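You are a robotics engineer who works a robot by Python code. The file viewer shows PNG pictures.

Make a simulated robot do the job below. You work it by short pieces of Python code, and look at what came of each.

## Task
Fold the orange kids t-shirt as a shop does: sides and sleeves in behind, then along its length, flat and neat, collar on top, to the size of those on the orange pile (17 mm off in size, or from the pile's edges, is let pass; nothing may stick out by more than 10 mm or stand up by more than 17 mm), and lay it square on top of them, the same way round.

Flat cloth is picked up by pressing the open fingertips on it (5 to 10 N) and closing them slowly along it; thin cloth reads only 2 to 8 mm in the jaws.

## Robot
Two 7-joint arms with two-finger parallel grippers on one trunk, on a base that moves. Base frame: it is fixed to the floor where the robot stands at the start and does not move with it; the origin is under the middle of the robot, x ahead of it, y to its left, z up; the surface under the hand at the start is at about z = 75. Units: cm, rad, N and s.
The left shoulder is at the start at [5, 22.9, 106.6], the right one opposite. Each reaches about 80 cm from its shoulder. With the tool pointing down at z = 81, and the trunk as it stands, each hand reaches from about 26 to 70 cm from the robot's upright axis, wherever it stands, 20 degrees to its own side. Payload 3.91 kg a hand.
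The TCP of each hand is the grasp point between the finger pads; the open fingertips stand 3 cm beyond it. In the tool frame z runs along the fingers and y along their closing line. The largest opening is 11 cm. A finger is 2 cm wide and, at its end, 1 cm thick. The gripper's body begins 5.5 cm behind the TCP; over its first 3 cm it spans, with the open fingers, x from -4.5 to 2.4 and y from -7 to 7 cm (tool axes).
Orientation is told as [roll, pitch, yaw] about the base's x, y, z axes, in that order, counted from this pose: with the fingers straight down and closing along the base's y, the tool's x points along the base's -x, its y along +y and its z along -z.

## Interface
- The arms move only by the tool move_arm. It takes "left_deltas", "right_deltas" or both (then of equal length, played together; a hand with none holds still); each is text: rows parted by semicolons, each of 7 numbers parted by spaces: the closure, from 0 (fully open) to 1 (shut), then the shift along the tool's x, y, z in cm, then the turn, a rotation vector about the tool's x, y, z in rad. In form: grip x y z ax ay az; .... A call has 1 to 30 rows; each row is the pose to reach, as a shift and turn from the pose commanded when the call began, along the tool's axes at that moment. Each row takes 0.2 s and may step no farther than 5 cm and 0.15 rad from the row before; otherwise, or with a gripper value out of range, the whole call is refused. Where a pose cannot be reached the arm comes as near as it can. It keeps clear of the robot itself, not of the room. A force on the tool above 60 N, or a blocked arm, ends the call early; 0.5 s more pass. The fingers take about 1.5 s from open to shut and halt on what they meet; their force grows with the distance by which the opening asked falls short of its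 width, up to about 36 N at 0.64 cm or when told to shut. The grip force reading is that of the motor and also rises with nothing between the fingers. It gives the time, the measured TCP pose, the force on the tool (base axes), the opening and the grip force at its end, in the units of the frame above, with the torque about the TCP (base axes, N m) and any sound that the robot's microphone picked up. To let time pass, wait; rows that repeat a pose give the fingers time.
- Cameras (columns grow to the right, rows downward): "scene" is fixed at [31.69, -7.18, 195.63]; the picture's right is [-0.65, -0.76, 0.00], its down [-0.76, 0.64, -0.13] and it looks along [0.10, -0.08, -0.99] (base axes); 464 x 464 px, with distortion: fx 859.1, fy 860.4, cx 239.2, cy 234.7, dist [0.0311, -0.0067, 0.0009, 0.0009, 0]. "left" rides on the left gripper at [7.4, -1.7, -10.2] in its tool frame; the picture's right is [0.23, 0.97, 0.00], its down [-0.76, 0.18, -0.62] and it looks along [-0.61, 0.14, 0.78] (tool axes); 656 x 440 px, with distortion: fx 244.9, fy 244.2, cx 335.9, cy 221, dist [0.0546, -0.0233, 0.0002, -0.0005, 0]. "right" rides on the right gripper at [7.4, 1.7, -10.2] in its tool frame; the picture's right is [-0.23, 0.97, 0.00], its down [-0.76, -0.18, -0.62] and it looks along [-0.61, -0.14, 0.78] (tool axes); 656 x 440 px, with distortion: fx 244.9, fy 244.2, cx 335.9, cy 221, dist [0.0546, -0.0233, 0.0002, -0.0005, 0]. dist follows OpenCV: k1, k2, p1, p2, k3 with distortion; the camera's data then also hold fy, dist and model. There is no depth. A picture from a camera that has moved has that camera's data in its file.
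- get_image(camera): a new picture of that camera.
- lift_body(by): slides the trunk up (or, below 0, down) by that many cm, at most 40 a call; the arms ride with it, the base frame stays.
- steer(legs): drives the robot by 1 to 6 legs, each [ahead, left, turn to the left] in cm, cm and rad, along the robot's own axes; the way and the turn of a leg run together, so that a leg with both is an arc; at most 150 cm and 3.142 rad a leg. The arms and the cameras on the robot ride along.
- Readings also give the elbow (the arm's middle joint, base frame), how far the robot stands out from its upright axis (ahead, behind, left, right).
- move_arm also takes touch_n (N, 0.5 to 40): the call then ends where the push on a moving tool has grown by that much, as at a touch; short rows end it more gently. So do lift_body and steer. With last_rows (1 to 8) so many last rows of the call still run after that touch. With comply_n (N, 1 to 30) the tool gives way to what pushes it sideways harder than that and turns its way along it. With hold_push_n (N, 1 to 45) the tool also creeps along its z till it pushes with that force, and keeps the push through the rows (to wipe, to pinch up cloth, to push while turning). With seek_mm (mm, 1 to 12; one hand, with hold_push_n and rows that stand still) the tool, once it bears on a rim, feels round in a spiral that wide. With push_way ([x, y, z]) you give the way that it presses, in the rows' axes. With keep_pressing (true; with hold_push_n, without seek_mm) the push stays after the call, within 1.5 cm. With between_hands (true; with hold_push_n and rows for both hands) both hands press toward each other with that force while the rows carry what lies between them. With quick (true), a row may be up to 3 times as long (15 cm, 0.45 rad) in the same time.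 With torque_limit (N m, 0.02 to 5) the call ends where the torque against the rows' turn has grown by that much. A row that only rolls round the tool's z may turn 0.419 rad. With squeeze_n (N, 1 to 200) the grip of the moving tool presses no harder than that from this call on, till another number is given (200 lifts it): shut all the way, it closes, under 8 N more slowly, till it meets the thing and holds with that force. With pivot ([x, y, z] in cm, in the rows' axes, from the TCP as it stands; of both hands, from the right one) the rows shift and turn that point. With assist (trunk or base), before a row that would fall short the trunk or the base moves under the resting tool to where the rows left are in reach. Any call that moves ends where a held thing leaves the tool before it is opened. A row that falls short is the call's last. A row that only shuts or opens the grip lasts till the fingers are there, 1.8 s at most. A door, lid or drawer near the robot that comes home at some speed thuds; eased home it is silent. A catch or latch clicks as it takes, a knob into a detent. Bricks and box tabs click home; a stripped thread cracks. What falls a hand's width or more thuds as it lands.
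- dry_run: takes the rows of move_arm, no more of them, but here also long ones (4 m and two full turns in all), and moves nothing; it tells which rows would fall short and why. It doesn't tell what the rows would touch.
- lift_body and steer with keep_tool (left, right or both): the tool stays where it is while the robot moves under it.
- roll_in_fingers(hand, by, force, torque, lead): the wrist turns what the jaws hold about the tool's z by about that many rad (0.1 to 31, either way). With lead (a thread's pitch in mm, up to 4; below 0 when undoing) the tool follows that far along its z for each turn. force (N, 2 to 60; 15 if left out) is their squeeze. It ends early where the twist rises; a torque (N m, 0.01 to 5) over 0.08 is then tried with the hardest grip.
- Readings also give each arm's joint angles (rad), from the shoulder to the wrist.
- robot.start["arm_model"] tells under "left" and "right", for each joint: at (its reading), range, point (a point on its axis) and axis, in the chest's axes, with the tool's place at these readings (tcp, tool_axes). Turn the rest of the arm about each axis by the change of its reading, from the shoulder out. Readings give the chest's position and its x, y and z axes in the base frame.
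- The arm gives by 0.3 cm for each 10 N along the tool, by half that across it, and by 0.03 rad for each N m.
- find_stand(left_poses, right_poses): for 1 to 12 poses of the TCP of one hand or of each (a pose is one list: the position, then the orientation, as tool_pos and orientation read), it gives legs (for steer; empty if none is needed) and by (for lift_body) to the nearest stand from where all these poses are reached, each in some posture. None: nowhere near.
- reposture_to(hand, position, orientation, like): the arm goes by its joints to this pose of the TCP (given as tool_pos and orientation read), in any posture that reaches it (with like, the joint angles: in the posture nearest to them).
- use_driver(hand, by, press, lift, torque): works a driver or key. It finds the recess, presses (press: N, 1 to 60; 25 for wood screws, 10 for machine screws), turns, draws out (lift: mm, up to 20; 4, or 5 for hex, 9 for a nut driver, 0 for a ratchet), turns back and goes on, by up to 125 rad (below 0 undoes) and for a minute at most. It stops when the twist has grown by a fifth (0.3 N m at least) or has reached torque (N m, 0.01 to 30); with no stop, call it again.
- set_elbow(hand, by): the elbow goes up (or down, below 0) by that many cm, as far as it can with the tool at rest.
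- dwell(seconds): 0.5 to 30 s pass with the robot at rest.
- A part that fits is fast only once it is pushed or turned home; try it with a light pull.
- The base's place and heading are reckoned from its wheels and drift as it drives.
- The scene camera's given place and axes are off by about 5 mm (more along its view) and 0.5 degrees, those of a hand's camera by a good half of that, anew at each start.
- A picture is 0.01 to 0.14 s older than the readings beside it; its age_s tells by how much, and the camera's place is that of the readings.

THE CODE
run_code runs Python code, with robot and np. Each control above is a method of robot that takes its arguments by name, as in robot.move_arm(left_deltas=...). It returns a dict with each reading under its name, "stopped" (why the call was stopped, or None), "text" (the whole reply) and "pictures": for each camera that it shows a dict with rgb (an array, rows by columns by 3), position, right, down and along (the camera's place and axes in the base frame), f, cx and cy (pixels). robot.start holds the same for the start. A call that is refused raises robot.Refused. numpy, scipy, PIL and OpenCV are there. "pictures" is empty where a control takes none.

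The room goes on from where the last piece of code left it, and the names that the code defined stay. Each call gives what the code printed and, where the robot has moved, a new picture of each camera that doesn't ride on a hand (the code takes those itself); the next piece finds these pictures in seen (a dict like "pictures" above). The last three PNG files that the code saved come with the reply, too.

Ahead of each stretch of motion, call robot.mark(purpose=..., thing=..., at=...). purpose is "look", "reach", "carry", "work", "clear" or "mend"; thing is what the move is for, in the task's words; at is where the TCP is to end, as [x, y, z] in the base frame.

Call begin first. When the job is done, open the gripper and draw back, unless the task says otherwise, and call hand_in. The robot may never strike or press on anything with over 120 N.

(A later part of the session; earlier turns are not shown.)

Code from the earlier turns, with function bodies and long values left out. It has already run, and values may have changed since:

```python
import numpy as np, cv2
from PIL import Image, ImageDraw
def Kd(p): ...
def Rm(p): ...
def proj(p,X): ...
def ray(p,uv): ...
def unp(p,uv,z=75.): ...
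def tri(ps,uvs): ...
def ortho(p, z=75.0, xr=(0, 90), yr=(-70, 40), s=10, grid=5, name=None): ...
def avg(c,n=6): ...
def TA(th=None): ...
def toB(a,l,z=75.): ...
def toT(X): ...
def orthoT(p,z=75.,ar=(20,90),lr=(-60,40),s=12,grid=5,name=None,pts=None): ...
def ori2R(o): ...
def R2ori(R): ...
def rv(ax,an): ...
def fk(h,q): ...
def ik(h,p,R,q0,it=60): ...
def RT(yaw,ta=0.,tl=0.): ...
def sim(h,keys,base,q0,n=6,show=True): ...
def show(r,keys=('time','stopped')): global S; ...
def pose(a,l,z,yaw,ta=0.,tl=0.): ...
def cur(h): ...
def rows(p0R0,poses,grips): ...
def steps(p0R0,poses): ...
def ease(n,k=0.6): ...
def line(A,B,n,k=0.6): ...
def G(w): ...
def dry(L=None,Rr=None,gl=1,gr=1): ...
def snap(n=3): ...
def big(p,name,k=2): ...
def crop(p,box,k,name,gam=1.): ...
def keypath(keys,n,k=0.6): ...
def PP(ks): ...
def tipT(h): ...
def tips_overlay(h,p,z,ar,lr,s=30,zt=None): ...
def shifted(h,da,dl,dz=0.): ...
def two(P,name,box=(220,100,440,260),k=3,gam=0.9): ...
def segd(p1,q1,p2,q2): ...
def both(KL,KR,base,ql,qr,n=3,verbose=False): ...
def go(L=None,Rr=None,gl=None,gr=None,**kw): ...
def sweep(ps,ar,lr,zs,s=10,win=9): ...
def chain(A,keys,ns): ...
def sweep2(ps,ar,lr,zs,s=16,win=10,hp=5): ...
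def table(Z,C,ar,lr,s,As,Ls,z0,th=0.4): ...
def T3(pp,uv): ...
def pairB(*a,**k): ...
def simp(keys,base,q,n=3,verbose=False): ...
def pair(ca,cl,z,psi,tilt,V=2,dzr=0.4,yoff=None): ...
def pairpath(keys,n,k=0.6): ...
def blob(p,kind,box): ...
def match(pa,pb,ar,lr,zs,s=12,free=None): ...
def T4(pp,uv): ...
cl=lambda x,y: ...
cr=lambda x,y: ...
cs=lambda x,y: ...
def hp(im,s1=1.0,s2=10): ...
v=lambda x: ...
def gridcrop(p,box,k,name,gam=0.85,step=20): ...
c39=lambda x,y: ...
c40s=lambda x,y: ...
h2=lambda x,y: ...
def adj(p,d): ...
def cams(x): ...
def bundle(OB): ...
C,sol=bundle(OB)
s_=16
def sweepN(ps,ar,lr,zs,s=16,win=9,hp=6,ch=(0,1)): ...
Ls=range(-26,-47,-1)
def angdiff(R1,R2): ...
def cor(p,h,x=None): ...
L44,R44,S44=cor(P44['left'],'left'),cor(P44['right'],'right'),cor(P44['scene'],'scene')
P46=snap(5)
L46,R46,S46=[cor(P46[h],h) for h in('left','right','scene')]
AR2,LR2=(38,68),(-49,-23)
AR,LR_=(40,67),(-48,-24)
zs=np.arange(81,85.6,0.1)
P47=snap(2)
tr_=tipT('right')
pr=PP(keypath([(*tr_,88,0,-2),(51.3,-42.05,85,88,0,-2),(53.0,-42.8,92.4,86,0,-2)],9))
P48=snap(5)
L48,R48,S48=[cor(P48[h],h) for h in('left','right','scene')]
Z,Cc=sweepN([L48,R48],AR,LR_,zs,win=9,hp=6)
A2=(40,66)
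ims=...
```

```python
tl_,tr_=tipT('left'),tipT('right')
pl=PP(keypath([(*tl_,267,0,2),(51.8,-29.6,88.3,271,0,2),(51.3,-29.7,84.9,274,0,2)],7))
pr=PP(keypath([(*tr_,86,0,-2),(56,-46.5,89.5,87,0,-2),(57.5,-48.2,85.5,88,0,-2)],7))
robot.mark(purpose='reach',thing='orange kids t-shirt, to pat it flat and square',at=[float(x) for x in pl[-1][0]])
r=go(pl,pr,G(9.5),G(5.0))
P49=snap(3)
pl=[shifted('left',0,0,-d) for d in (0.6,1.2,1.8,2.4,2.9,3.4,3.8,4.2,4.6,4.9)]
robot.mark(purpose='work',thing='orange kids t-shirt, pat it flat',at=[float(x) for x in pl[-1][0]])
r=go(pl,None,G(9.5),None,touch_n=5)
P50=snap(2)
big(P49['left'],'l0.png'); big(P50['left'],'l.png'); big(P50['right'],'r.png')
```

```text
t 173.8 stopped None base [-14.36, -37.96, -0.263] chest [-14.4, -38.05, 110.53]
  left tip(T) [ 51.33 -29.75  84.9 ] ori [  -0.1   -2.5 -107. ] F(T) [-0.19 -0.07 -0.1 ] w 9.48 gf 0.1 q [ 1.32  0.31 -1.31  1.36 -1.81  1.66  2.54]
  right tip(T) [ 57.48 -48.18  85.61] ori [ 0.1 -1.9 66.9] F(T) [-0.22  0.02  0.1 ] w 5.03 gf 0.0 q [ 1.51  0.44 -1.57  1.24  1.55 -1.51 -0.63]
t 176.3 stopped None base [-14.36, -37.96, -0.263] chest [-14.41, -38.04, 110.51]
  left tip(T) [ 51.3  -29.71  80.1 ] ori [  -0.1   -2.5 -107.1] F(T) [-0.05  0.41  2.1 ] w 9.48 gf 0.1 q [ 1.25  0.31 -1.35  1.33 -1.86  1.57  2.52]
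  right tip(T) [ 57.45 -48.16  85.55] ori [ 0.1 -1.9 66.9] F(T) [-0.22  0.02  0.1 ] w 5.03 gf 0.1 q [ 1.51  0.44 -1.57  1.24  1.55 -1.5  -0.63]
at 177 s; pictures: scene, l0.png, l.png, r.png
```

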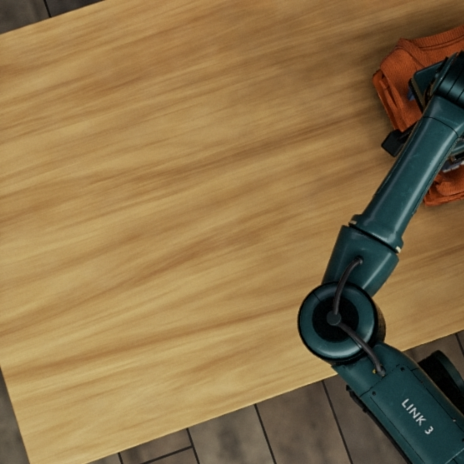

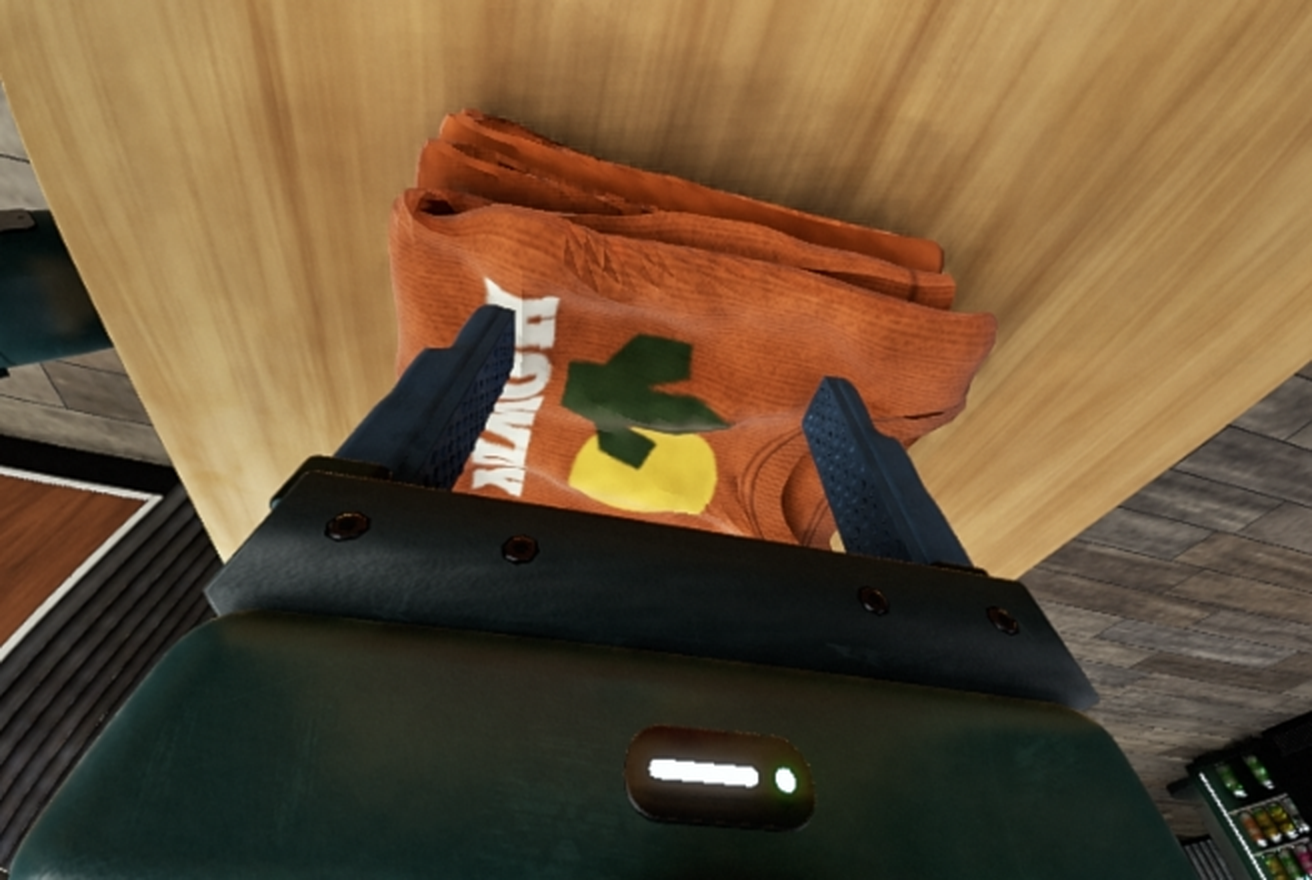

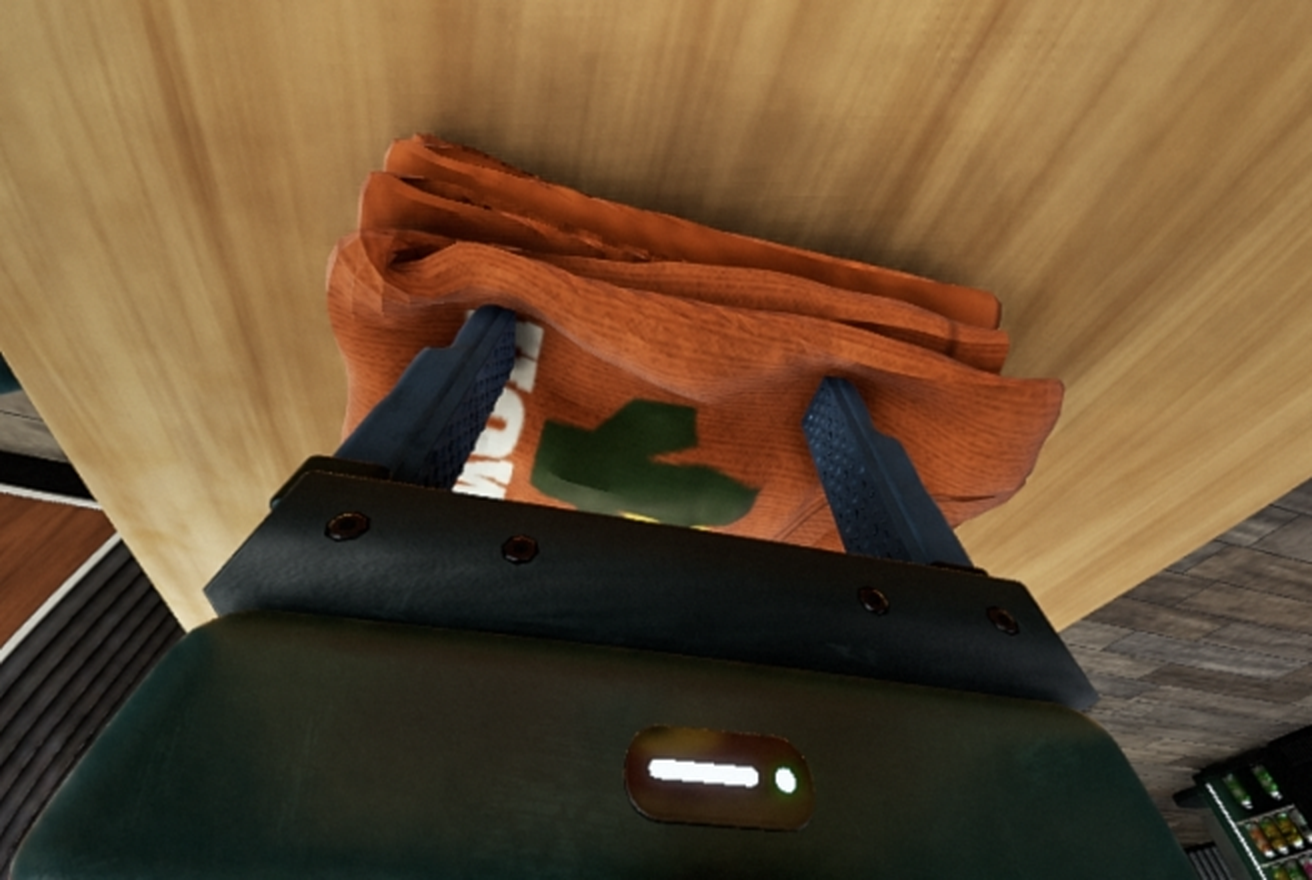

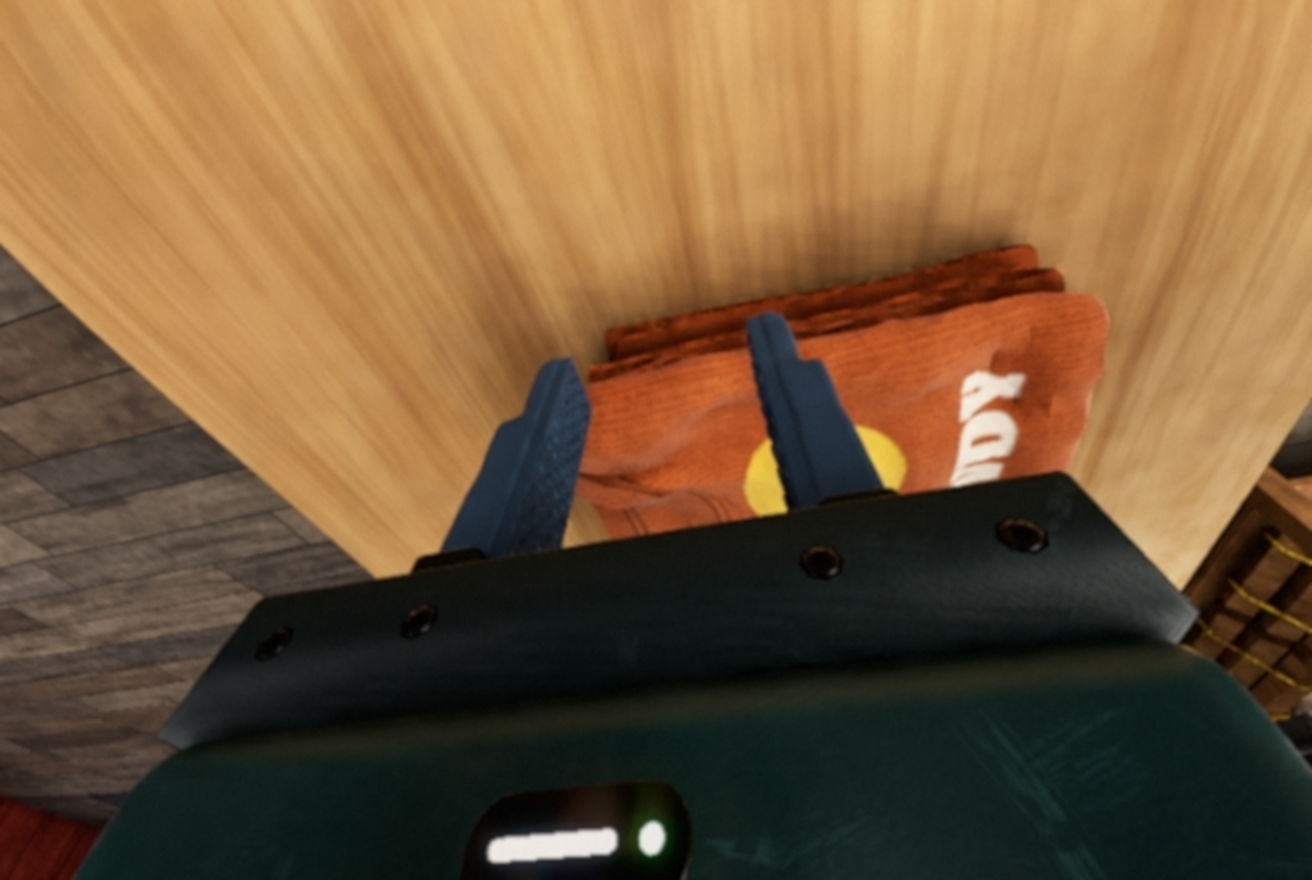

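```python
tl_=tipT('left')
pl=PP(keypath([(*tl_,274,0,2),(51.35,-29.7,83.3,274,0,2),(52.5,-28.8,85.5,273.5,0,2),(54.5,-26.8,85.8,273,0,2)],8))
robot.mark(purpose='reach',thing='orange kids t-shirt, to square its sides',at=[float(x) for x in pl[-1][0]])
r=go(pl,None,[G(9.5)]*4+[G(4.8)]*4,None)
P51=snap(4)
L51,R51,S51=[cor(P51[h],h) for h in('left','right','scene')]
L49,R49=cor(P49['left'],'left'),cor(P49['right'],'right')
ims=[orthoT(L49,81.2,A2,(-31,-24),36,grid=1),orthoT(L51,81.2,A2,(-31,-24),36,grid=1),orthoT(S51,81.2,A2,(-31,-24),36,grid=1),
     orthoT(R49,81.4,A2,(-48,-41),36,grid=1),orthoT(R51,81.4,A2,(-48,-41),36,grid=1)]
Image.fromarray(np.hstack(ims)).save('a.png'); big(P51['left'],'l.png')
```

```text
t 179.4 stopped None base [-14.36, -37.96, -0.263] chest [-14.39, -38.05, 110.51]
  left tip(T) [ 54.48 -26.87  85.7 ] ori [  -0.5   -1.9 -107.8] F(T) [ 0.02  0.22 -0.3 ] w 4.84 gf 0.1 q [ 1.36  0.3  -1.31  1.2  -1.8   1.67  2.39]
  right tip(T) [ 57.46 -48.16  85.55] ori [ 0.1 -1.8 66.9] F(T) [-0.13  0.06  0.1 ] w 5.03 gf 0.0 q [ 1.51  0.44 -1.57  1.24  1.55 -1.51 -0.63]
at 179 s; pictures: scene, a.png, l.png
```

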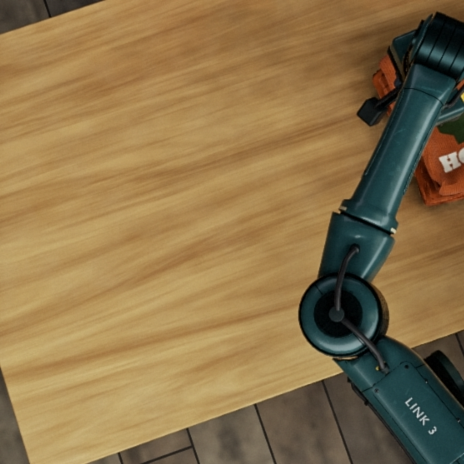

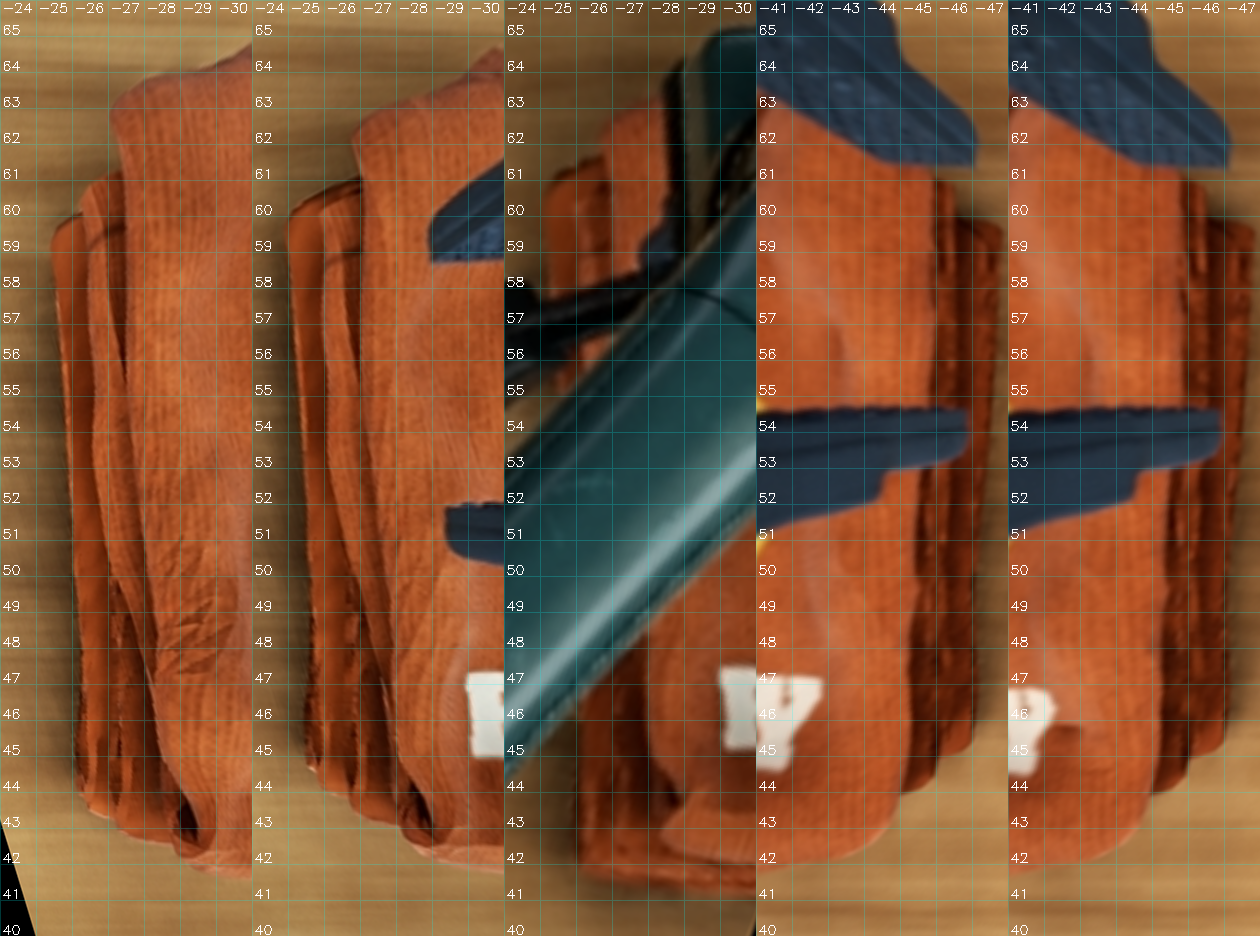

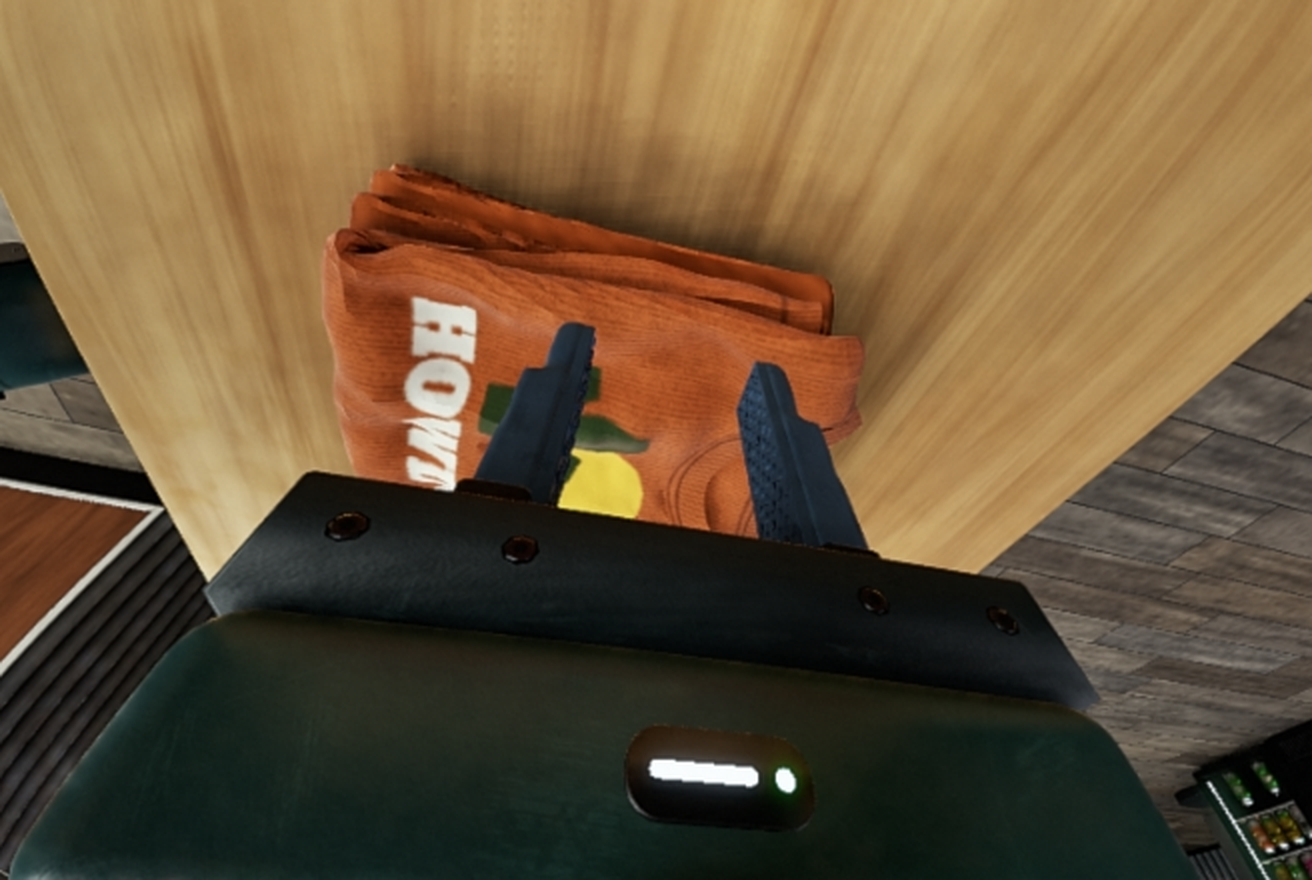

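```python
tl_,tr_=tipT('left'),tipT('right')
KL=[(*tl_,272.5,0,2),(56.3,-24.2,84.3,272,0,7),(56.9,-23.2,81.5,272,0,13),(56.9,-23.7,79.9,272,0,15),(56.9,-24.7,79.75,272,0,15),(56.9,-25.7,79.75,272,0,15)]
KR=[(*tr_,88,0,-2),(57.5,-48.2,82.5,88,0,-2),(57.5,-47.7,80.6,88,0,-2),(57.5,-46.8,80.4,88,0,-2),(57.5,-45.75,80.4,88,0,-2)]
kl=keypath(KL,14); kr=keypath(KR,14); print(np.round(np.c_[np.array(kl)[:,[0,1,2,5]],np.array(kr)[:,:3]],1))
pl,pr=PP(kl),PP(kr)
dry(pl,pr,G(4.4),G(5.0))
```

```text
[[ 54.7 -26.5  85.6   2.4  57.5 -48.2  85.3]
 [ 55.1 -26.   85.5   3.1  57.5 -48.2  84.9]
 [ 55.5 -25.5  85.3   4.   57.5 -48.2  84.5]
 [ 55.9 -24.9  84.9   5.1  57.5 -48.2  83.9]
 [ 56.2 -24.3  84.5   6.5  57.5 -48.2  83.4]
 [ 56.5 -23.9  83.9   8.1  57.5 -48.2  82.7]
 [ 56.7 -23.5  83.   10.1  57.5 -48.2  82. ]
 [ 56.9 -23.3  82.1  12.   57.5 -48.   81.3]
 [ 56.9 -23.2  81.1  13.5  57.5 -47.8  80.7]
 [ 56.9 -23.5  80.2  14.8  57.5 -47.4  80.5]
 [ 56.9 -24.   79.8  15.   57.5 -46.8  80.4]
 [ 56.9 -24.8  79.8  15.   57.5 -46.4  80.4]
 [ 56.9 -25.3  79.8  15.   57.5 -46.   80.4]
 [ 56.9 -25.7  79.8  15.   57.5 -45.8  80.4]]
L steps [1.05 0.03]
R steps [0.78 0.  ]
every row is in reach
at 179 s; pictures: scene
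```

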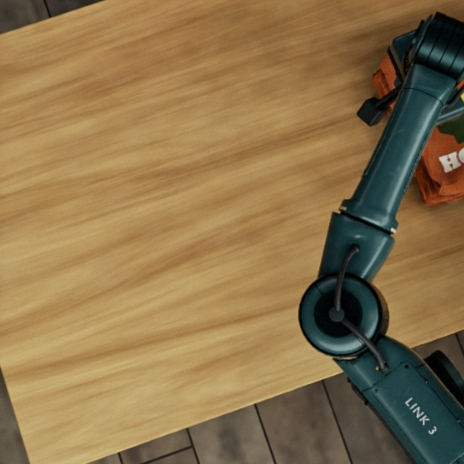

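```python
robot.mark(purpose='work',thing='orange kids t-shirt, square its sides to the pile',at=[float(x) for x in pl[-1][0]])
r=go(pl,pr,G(4.4),G(5.0))
P52=snap(3)
big(P52['left'],'l.png'); big(P52['right'],'r.png')
L52,R52=cor(P52['left'],'left'),cor(P52['right'],'right')
Image.fromarray(np.hstack([orthoT(L52,80.3,A2,(-32,-23),36,grid=1),orthoT(R52,80.8,A2,(-49,-40),36,grid=1)])).save('a.png')
```

```text
t 182.6 stopped None base [-14.36, -37.96, -0.263] chest [-14.41, -38.05, 110.4]
  left tip(T) [ 56.94 -25.69  79.69] ori [  -0.2  -14.8 -109. ] F(T) [-0.17  0.15 -0.3 ] w 4.45 gf 0.1 q [ 1.23  0.34 -1.24  1.04 -1.74  1.45  2.14]
  right tip(T) [ 57.55 -45.85  80.36] ori [ 0.1 -1.8 66.8] F(T) [-0.08 -0.35  0.1 ] w 5.03 gf 0.0 q [ 1.44  0.36 -1.61  1.16  1.51 -1.42 -0.62]
at 183 s; pictures: scene, l.png, r.png, a.png
```

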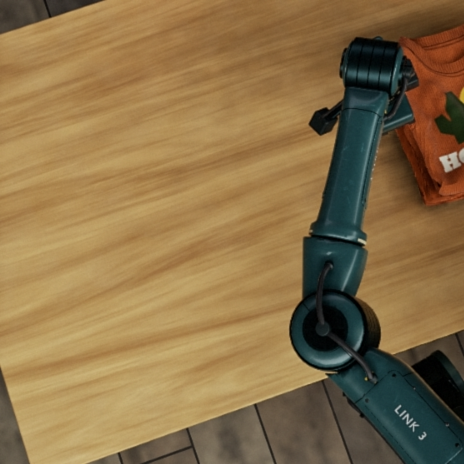

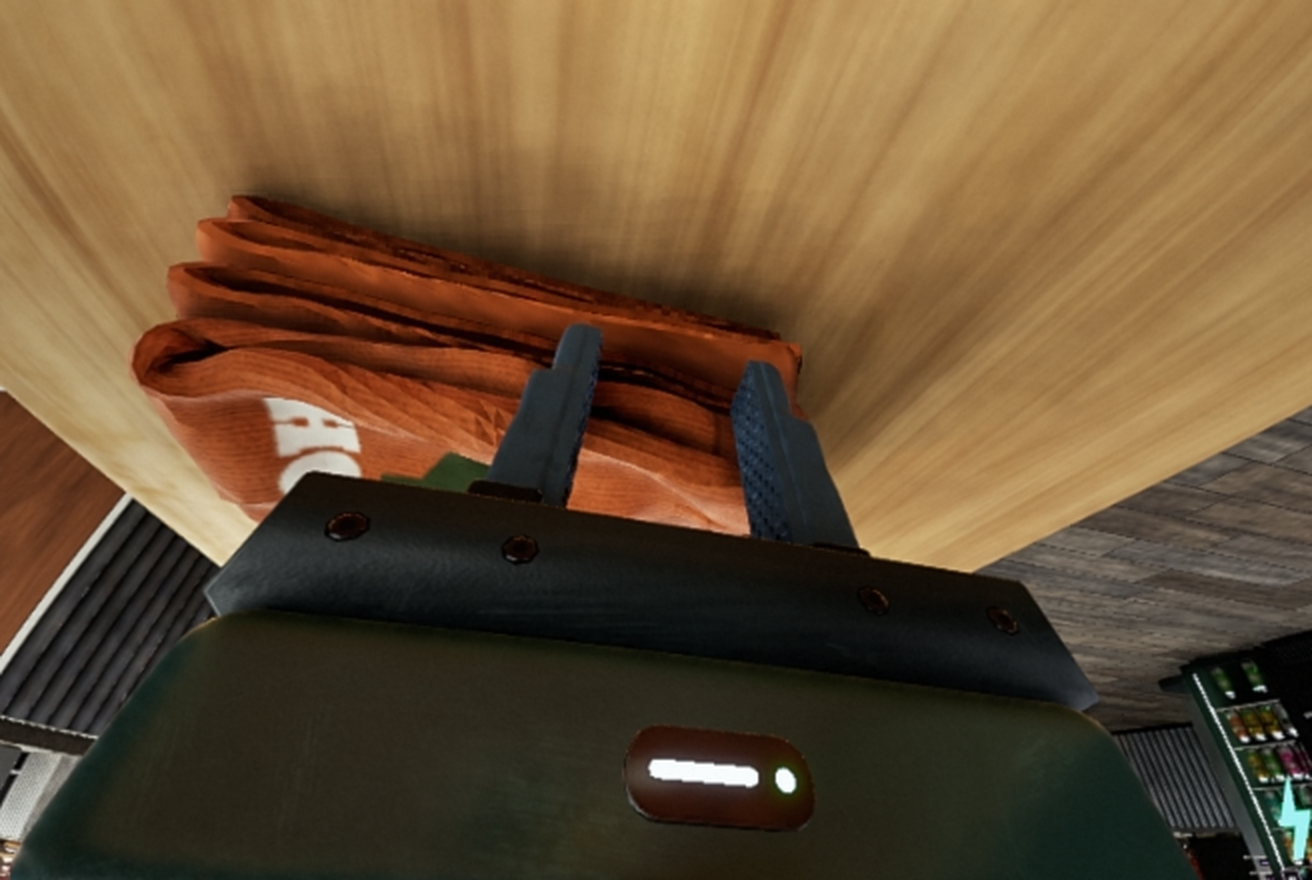

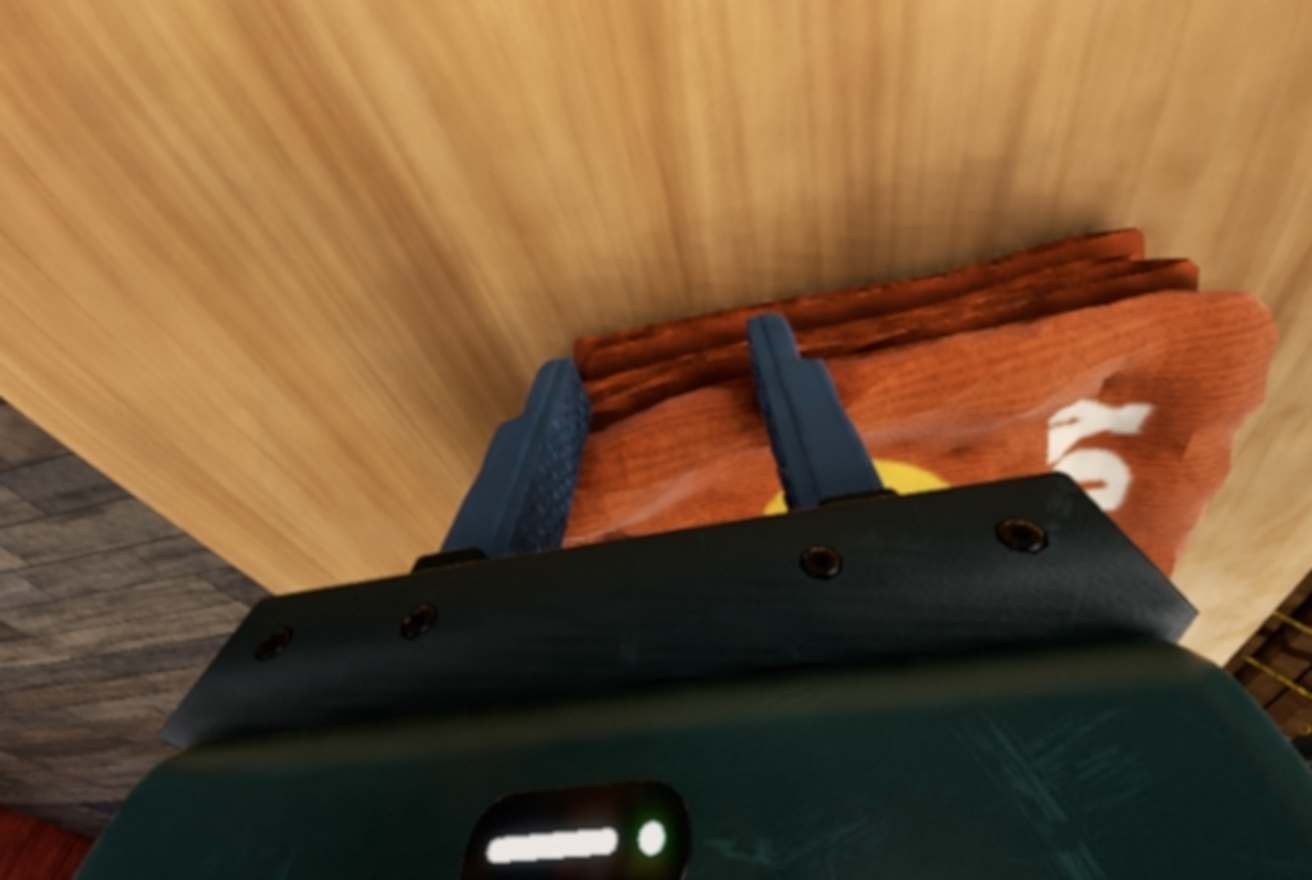

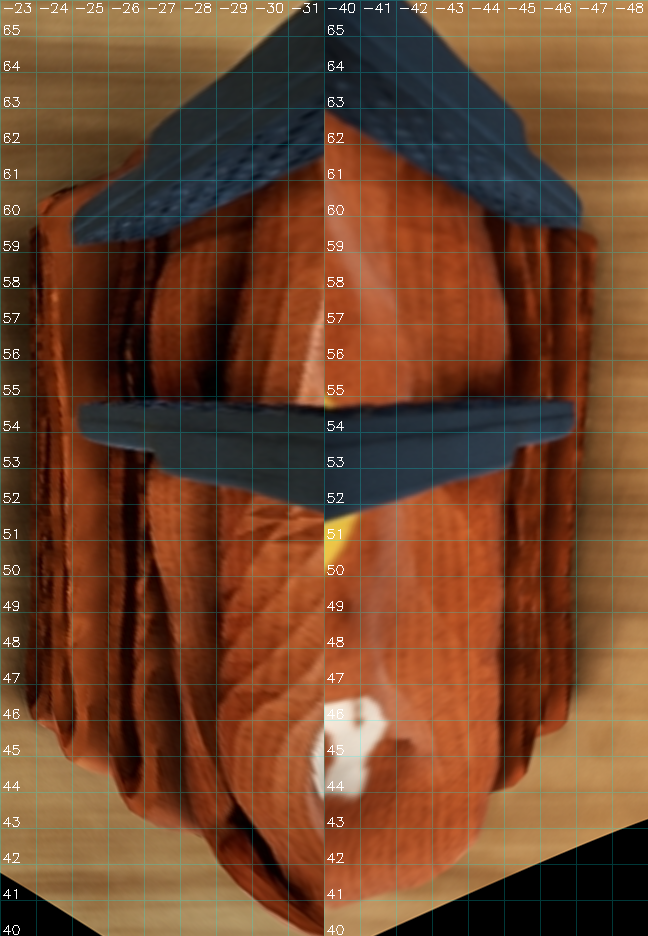

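```python
tl_,tr_=tipT('left'),tipT('right')
KL=[(*tl_,272,0,15),(56.9,-24.0,80.2,272,0,14),(56.6,-23.5,84.3,271,0,10),(55,-26,89.5,269,0,5),(53,-29.5,92,267,0,2)]
KR=[(*tr_,88,0,-2),(57.5,-47.3,81.0,88,0,-2),(57.3,-47.6,85.0,88,0,-2),(55.5,-45.5,90,87,0,-2),(53,-42.8,92.4,86,0,-2)]
pl=PP(keypath(KL,13)); pr=PP(keypath(KR,13))
robot.mark(purpose='clear',thing='orange kids t-shirt',at=[float(x) for x in pl[-1][0]])
r=go(pl,pr,[G(4.4)]*6+[0]*7,[G(5.0)]*6+[0]*7)
P53=snap(5)
L53,R53,S53=[cor(P53[h],h) for h in('left','right','scene')]
Image.fromarray(np.hstack([orthoT(L53,82.0,AR2,LR2,26,grid=2),orthoT(R53,82.0,AR2,LR2,26,grid=2)])).save('a.png')
ims=[orthoT(C['36L'],79.8,A2,(-31,-24),36,grid=1),orthoT(L53,81.2,A2,(-31,-24),36,grid=1),orthoT(S53,81.2,A2,(-31,-24),36,grid=1),
     orthoT(C['36R'],79.8,A2,(-48,-41),36,grid=1),orthoT(R53,81.6,A2,(-48,-41),36,grid=1)]
Image.fromarray(np.hstack(ims)).save('b.png')
Image.fromarray(np.hstack([gridcrop(P53['left'],(200,40,460,270),3.2,None),gridcrop(P53['right'],(205,40,475,270),3.2,None)])).save('c.png')
zs=np.arange(80.5,85.6,0.1)
Z,Cc=sweepN([L53,R53],AR,LR_,zs,win=9,hp=6); table(Z,Cc,AR,LR_,s_,range(64,41,-1),Ls,80.7,0.6)
```

```text
t 185.6 stopped None base [-14.36, -37.96, -0.263] chest [-14.41, -38.01, 110.21]
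  left tip(T) [ 52.93 -29.42  92.07] ori [   0.    -2.3 -113.9] F(T) [ 0.09  0.04 -0.5 ] w 11.0 gf 0.0 q [ 1.47  0.27 -1.27  1.27 -1.72  1.77  2.38]
  right tip(T) [ 52.84 -42.79  92.43] ori [ 0.  -2.4 65.4] F(T) [0. 0. 0.] w 10.96 gf 0.1 q [ 1.63  0.39 -1.52  1.39  1.63 -1.61 -0.39]
      -26  -27  -28  -29  -30  -31  -32  -33  -34  -35  -36  -37  -38  -39  -40  -41  -42  -43  -44  -45  -46
  64   .    .    .    .   4.0  3.9  4.0   .    .  -0.2   .    .    .    .    .    .    .    .    .    .    . 
  63  0.6  0.8  1.0   .    .  -0.1 -0.1   .   0.6 -0.1 -0.1   .    .    .    .    .   0.2   .    .    .   1.0
  62   .    .    .    .   1.8  1.8 -0.1  1.5  0.4  0.2  0.8  1.0  1.0   .   1.8 -0.0   .    .    .    .    . 
  61   .    .    .    .   1.8  1.8  1.7   .    .   0.7  0.8  1.1  1.4   .   1.9   .    .    .    .    .    . 
  60   .    .    .    .    .   1.7   .    .    .   0.8  0.9  1.2  1.5  1.6  2.0  2.0   .    .    .    .   4.7
  59   .   3.9   .    .    .    .    .   1.0  0.9  0.9  0.9  1.1  1.3   .   1.9  1.9   .    .    .    .    . 
  58   .   4.0  3.9   .    .    .   1.1  1.0  1.0  0.9  0.8  1.0  1.1   .    .   1.8   .    .    .    .    . 
  57   .   4.0  4.0   .    .    .    .    .   1.2  1.0  1.0  1.0  1.1   .    .    .    .   1.1   .   4.4  4.4
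  56   .   4.1   .    .    .    .    .   2.1  1.4  1.3  1.2  1.2  1.2  1.4  1.3   .    .   1.0  1.5  4.4  4.4
  55   .    .    .    .    .    .   2.2  2.2  1.4  1.3  1.2  1.2  1.3  1.4  1.1  1.0  0.9  1.0   .   4.4  4.4
  54   .    .    .    .    .    .   2.2  2.2   .   1.3  1.3  1.2  1.6   .   0.9  0.8  0.8   .    .   4.4  4.5
  53   .    .    .    .    .    .    .   2.0   .   1.3  1.3  1.2  1.5  1.5  0.8  0.8  0.8  0.8   .   4.5  4.5
  52   .    .    .    .   0.9   .    .   2.0   .   1.4  1.2  1.5  1.6  1.6  1.0  0.9  0.9  0.9   .   4.5  4.5
  51   .    .    .   3.8  0.9  0.9   .    .    .   1.4  1.4  1.5  1.6  1.6  1.3  1.2  1.1   .    .   4.4  4.5
  50   .   4.7   .    .    .   0.9   .    .    .    .   1.5  1.5  1.5  1.6  1.5  1.4  1.4   .    .   4.4  4.4
  49   .   4.7   .    .    .   0.9  1.1  1.1   .    .   1.6  1.5  1.5  1.9  1.7  1.5  1.6   .    .   4.4  4.4
  48   .   4.8   .    .   0.9  0.8  1.1  1.1  2.1  2.1  1.9  1.9  1.8  2.0  1.9  1.7   .    .    .   4.4  4.4
  47   .    .    .    .   0.8  0.8  1.0   .   2.1  2.1  2.0  1.8  1.7  1.4  1.2  0.8  0.9  1.0   .   4.4  4.4
  46   .    .    .    .   0.8  1.9   .    .   0.8   .    .   1.6  1.6  0.4   .   0.8  0.8  0.8   .   4.4  4.4
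  45   .    .    .    .   0.9   .    .    .    .    .    .    .    .   1.3  0.9  0.9  0.9  0.9   .   4.5  4.5
  44   .    .    .    .    .    .    .    .    .    .    .    .    .    .    .   0.9  1.0  1.0   .    .    . 
  43   .    .    .    .    .    .    .    .    .    .    .    .    .    .    .    .    .    .    .    .    . 
  42   .    .    .    .    .    .    .    .    .    .    .    .    .    .    .    .    .    .    .    .    .
at 186 s; pictures: scene, a.png, b.png, c.png
```

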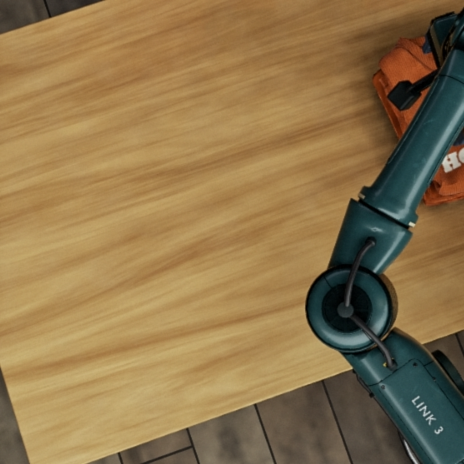

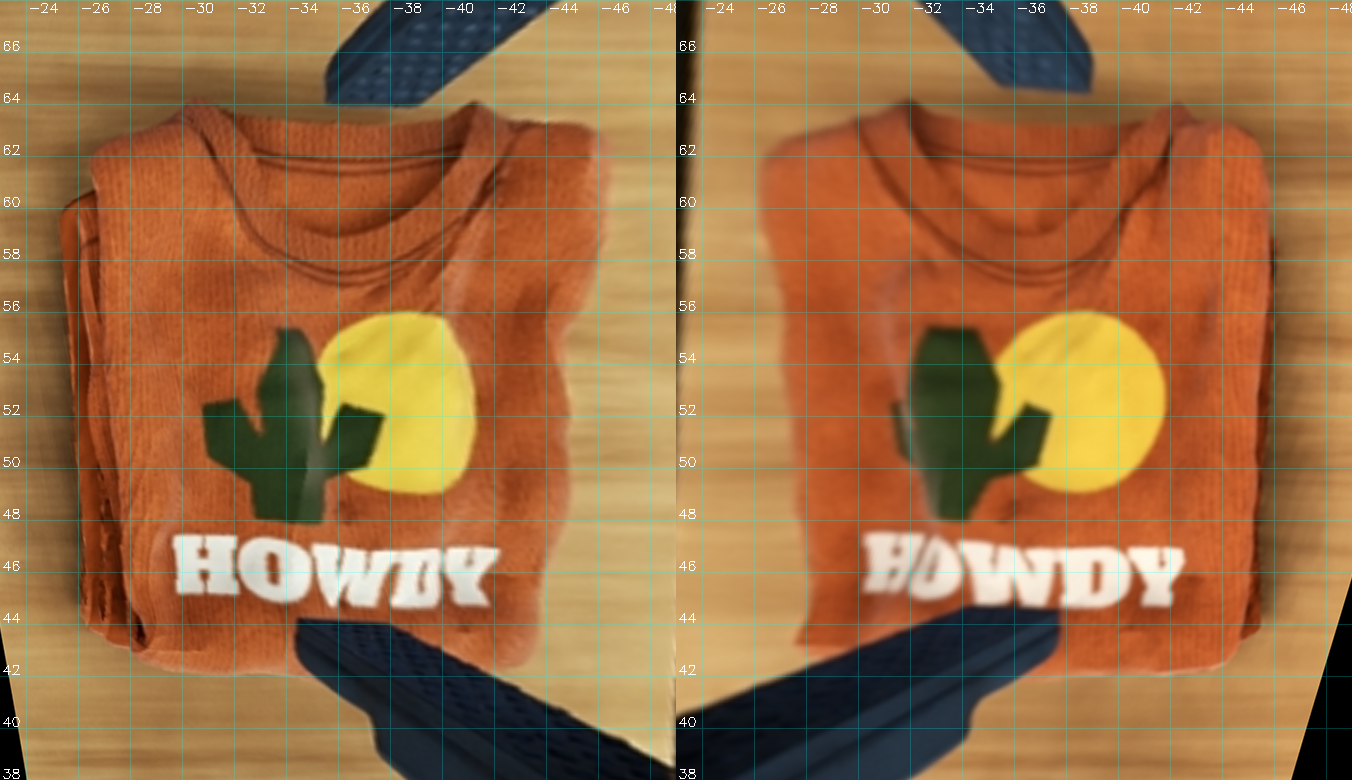

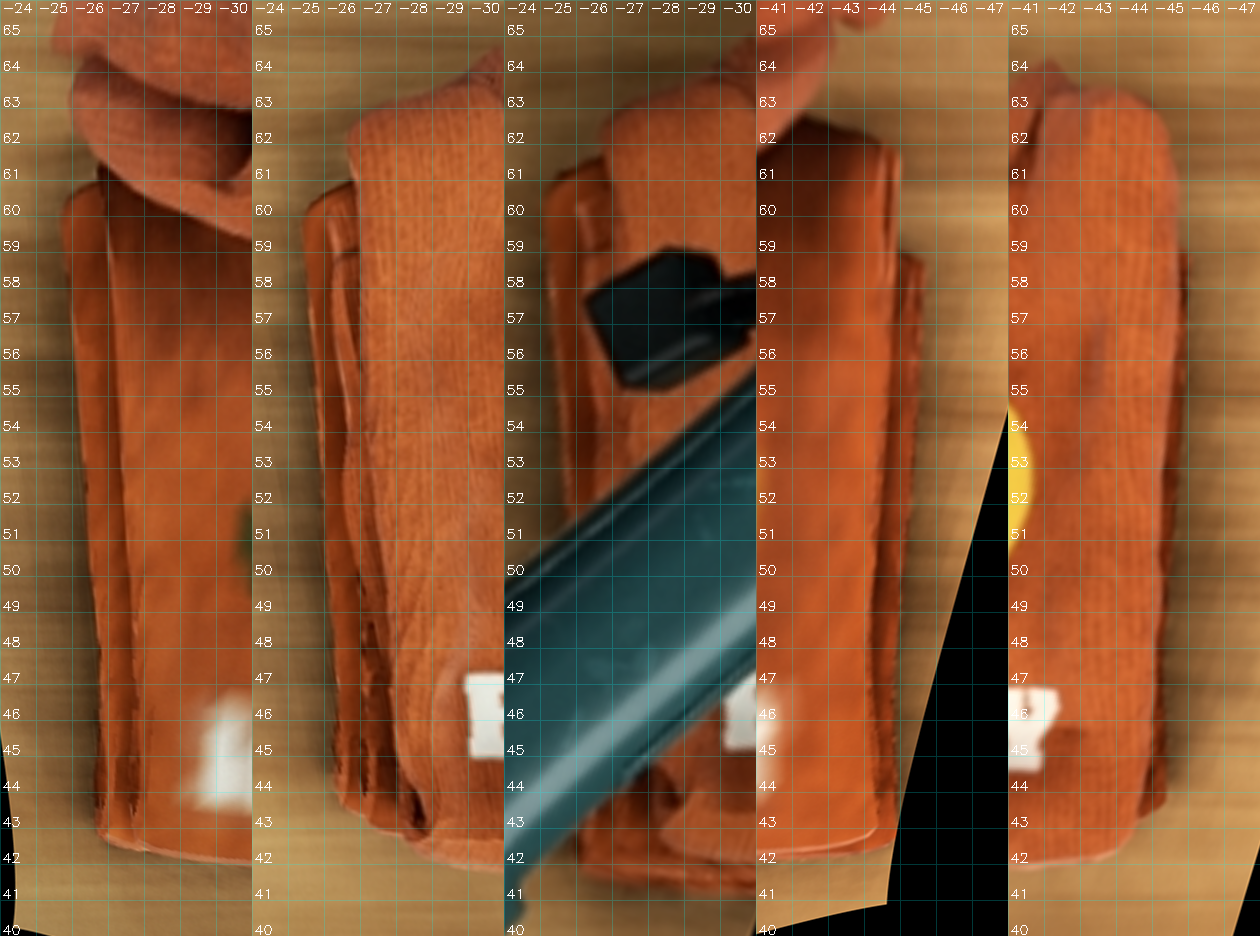

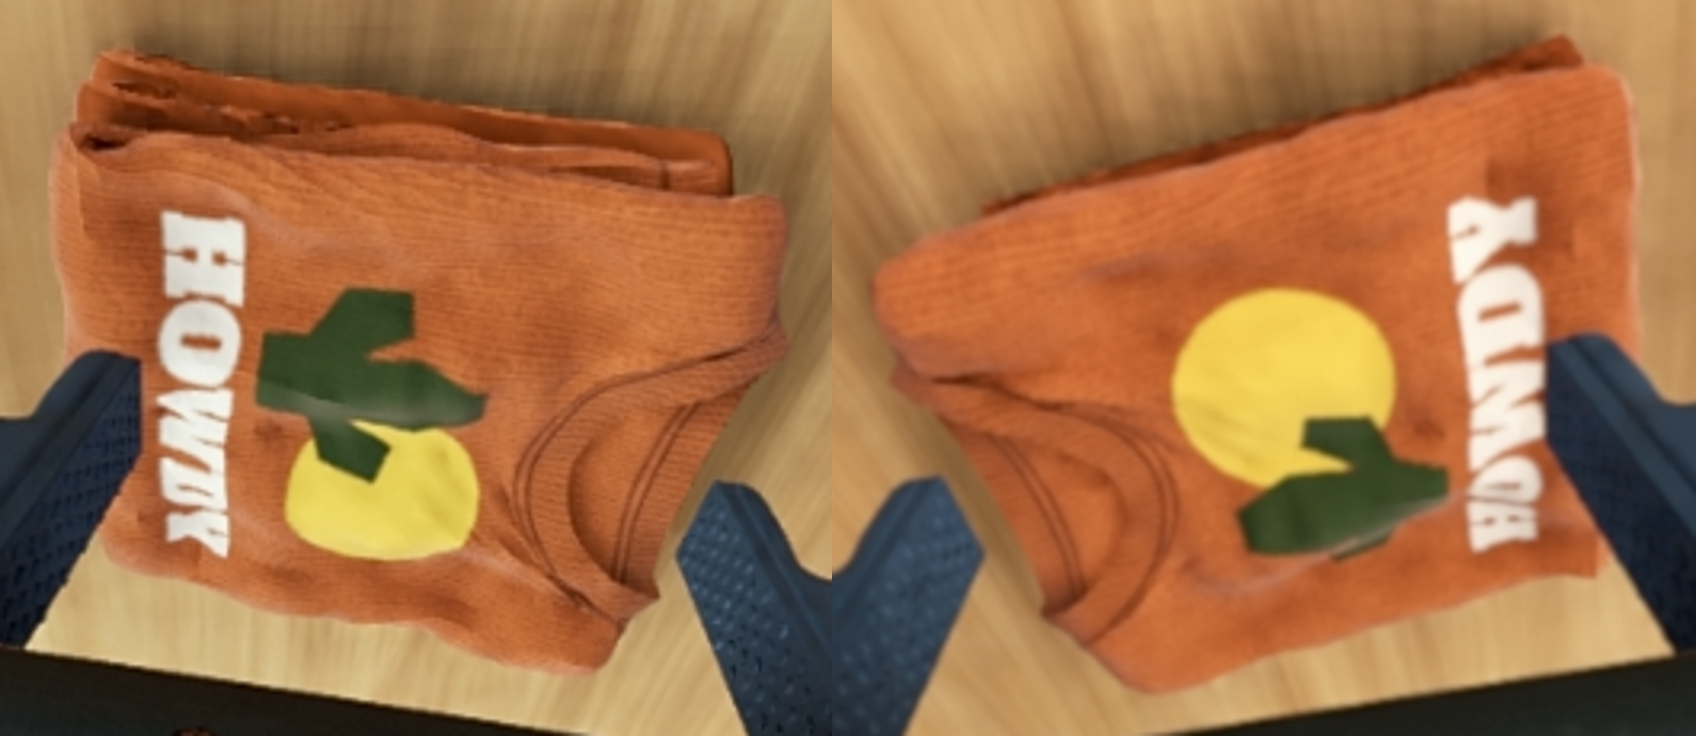

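```python
tr_=tipT('right')
pr=PP(keypath([(*tr_,86,0,-2),(58,-42,89,88,0,-7),(61.7,-41.1,84.3,89,0,-10)],8))
dry(None,pr+[pose(61.7,-41.1,80,89,0,-10),pose(61.7,-39.8,80,89,0,-10)],1,1)
gridcrop(P53['left'],(330,130,460,265),7,'l.png',0.8)
```

```text
R steps [4.3  0.03]
every row is in reach
at 186 s; pictures: scene, l.png
```

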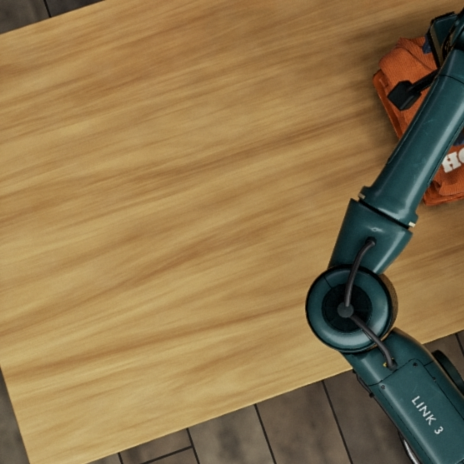

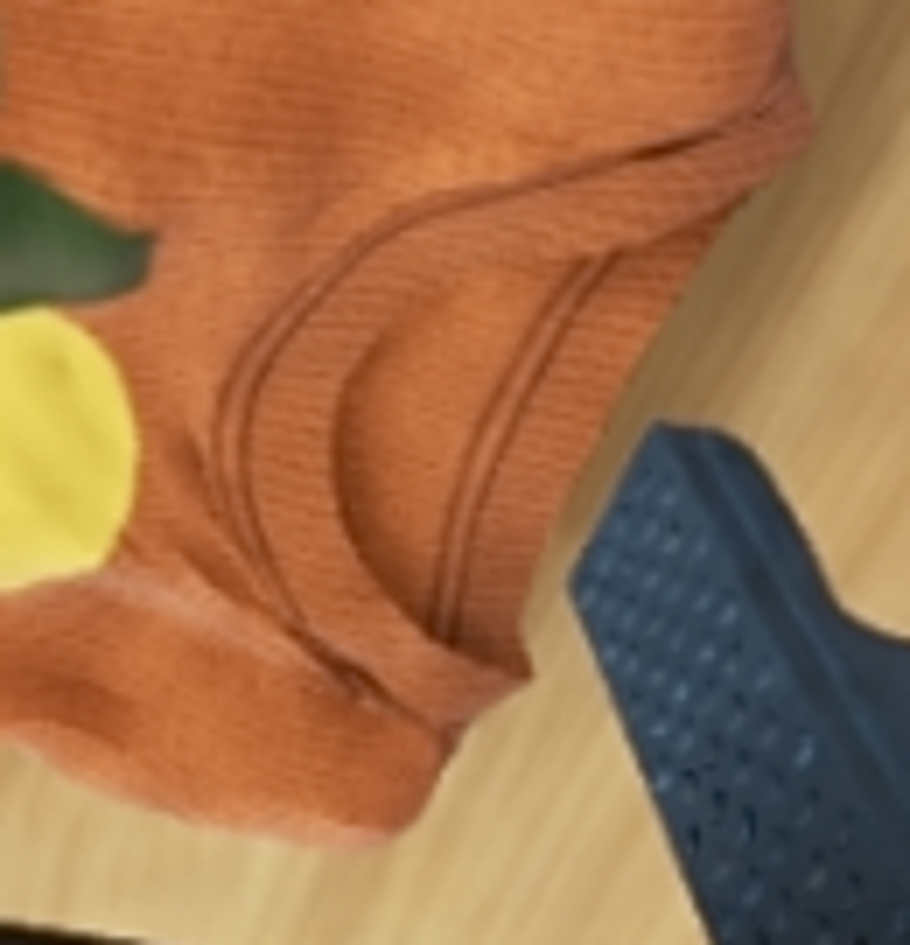

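```python
pr=PP(keypath([(*tr_,86,0,-2),(58,-42,89,88,0,-7),(61.4,-41.1,84.3,89,0,-10)],9))
robot.mark(purpose='reach',thing='orange kids t-shirt, collar side',at=[float(x) for x in pr[-1][0]])
r=go(None,pr,None,1)
pr=[shifted('right',0,0,-d) for d in (0.6,1.2,1.8,2.4,2.9,3.3,3.7,4.0,4.3)]
robot.mark(purpose='work',thing='orange kids t-shirt, draw the shoulder in to the pile size',at=[float(x) for x in shifted('right',0,1.2,-4.2)[0]])
r=go(None,pr,None,1,touch_n=2.5)
P54=snap(3)
L54,R54=cor(P54['left'],'left'),cor(P54['right'],'right')
Image.fromarray(np.hstack([orthoT(L54,82.0,AR2,LR2,26,grid=2),orthoT(R54,82.0,AR2,LR2,26,grid=2)])).save('a.png'); big(P54['right'],'r.png')
```

```text
t 187.9 stopped None base [-14.36, -37.96, -0.263] chest [-14.4, -38.03, 110.55]
  left tip(T) [ 52.95 -29.39  92.06] ori [   0.    -2.3 -113.9] F(T) [-0.04  0.09  0.  ] w 11.0 gf 0.1 q [ 1.46  0.28 -1.27  1.27 -1.73  1.76  2.38]
  right tip(T) [ 61.5  -41.19  84.25] ori [ 0.3 -9.8 67.7] F(T) [-0.22  0.02  0.1 ] w 0.0 gf 27.2 q [ 1.46  0.2  -1.51  0.86  1.59 -1.41 -0.81]
t 190.2 stopped None base [-14.36, -37.96, -0.263] chest [-14.4, -38.02, 110.55]
  left tip(T) [ 52.95 -29.39  92.07] ori [   0.    -2.4 -113.9] F(T) [-0.14  0.37 -0.5 ] w 11.0 gf 0.1 q [ 1.46  0.28 -1.27  1.27 -1.73  1.76  2.38]
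  right tip(T) [ 61.5  -41.15  80.07] ori [ 0.3 -9.8 67.7] F(T) [ 0.17 -0.15  1.8 ] w 0.0 gf 27.2 q [ 1.39  0.18 -1.52  0.81  1.56 -1.35 -0.83]
at 190 s; pictures: scene, a.png, r.png
```

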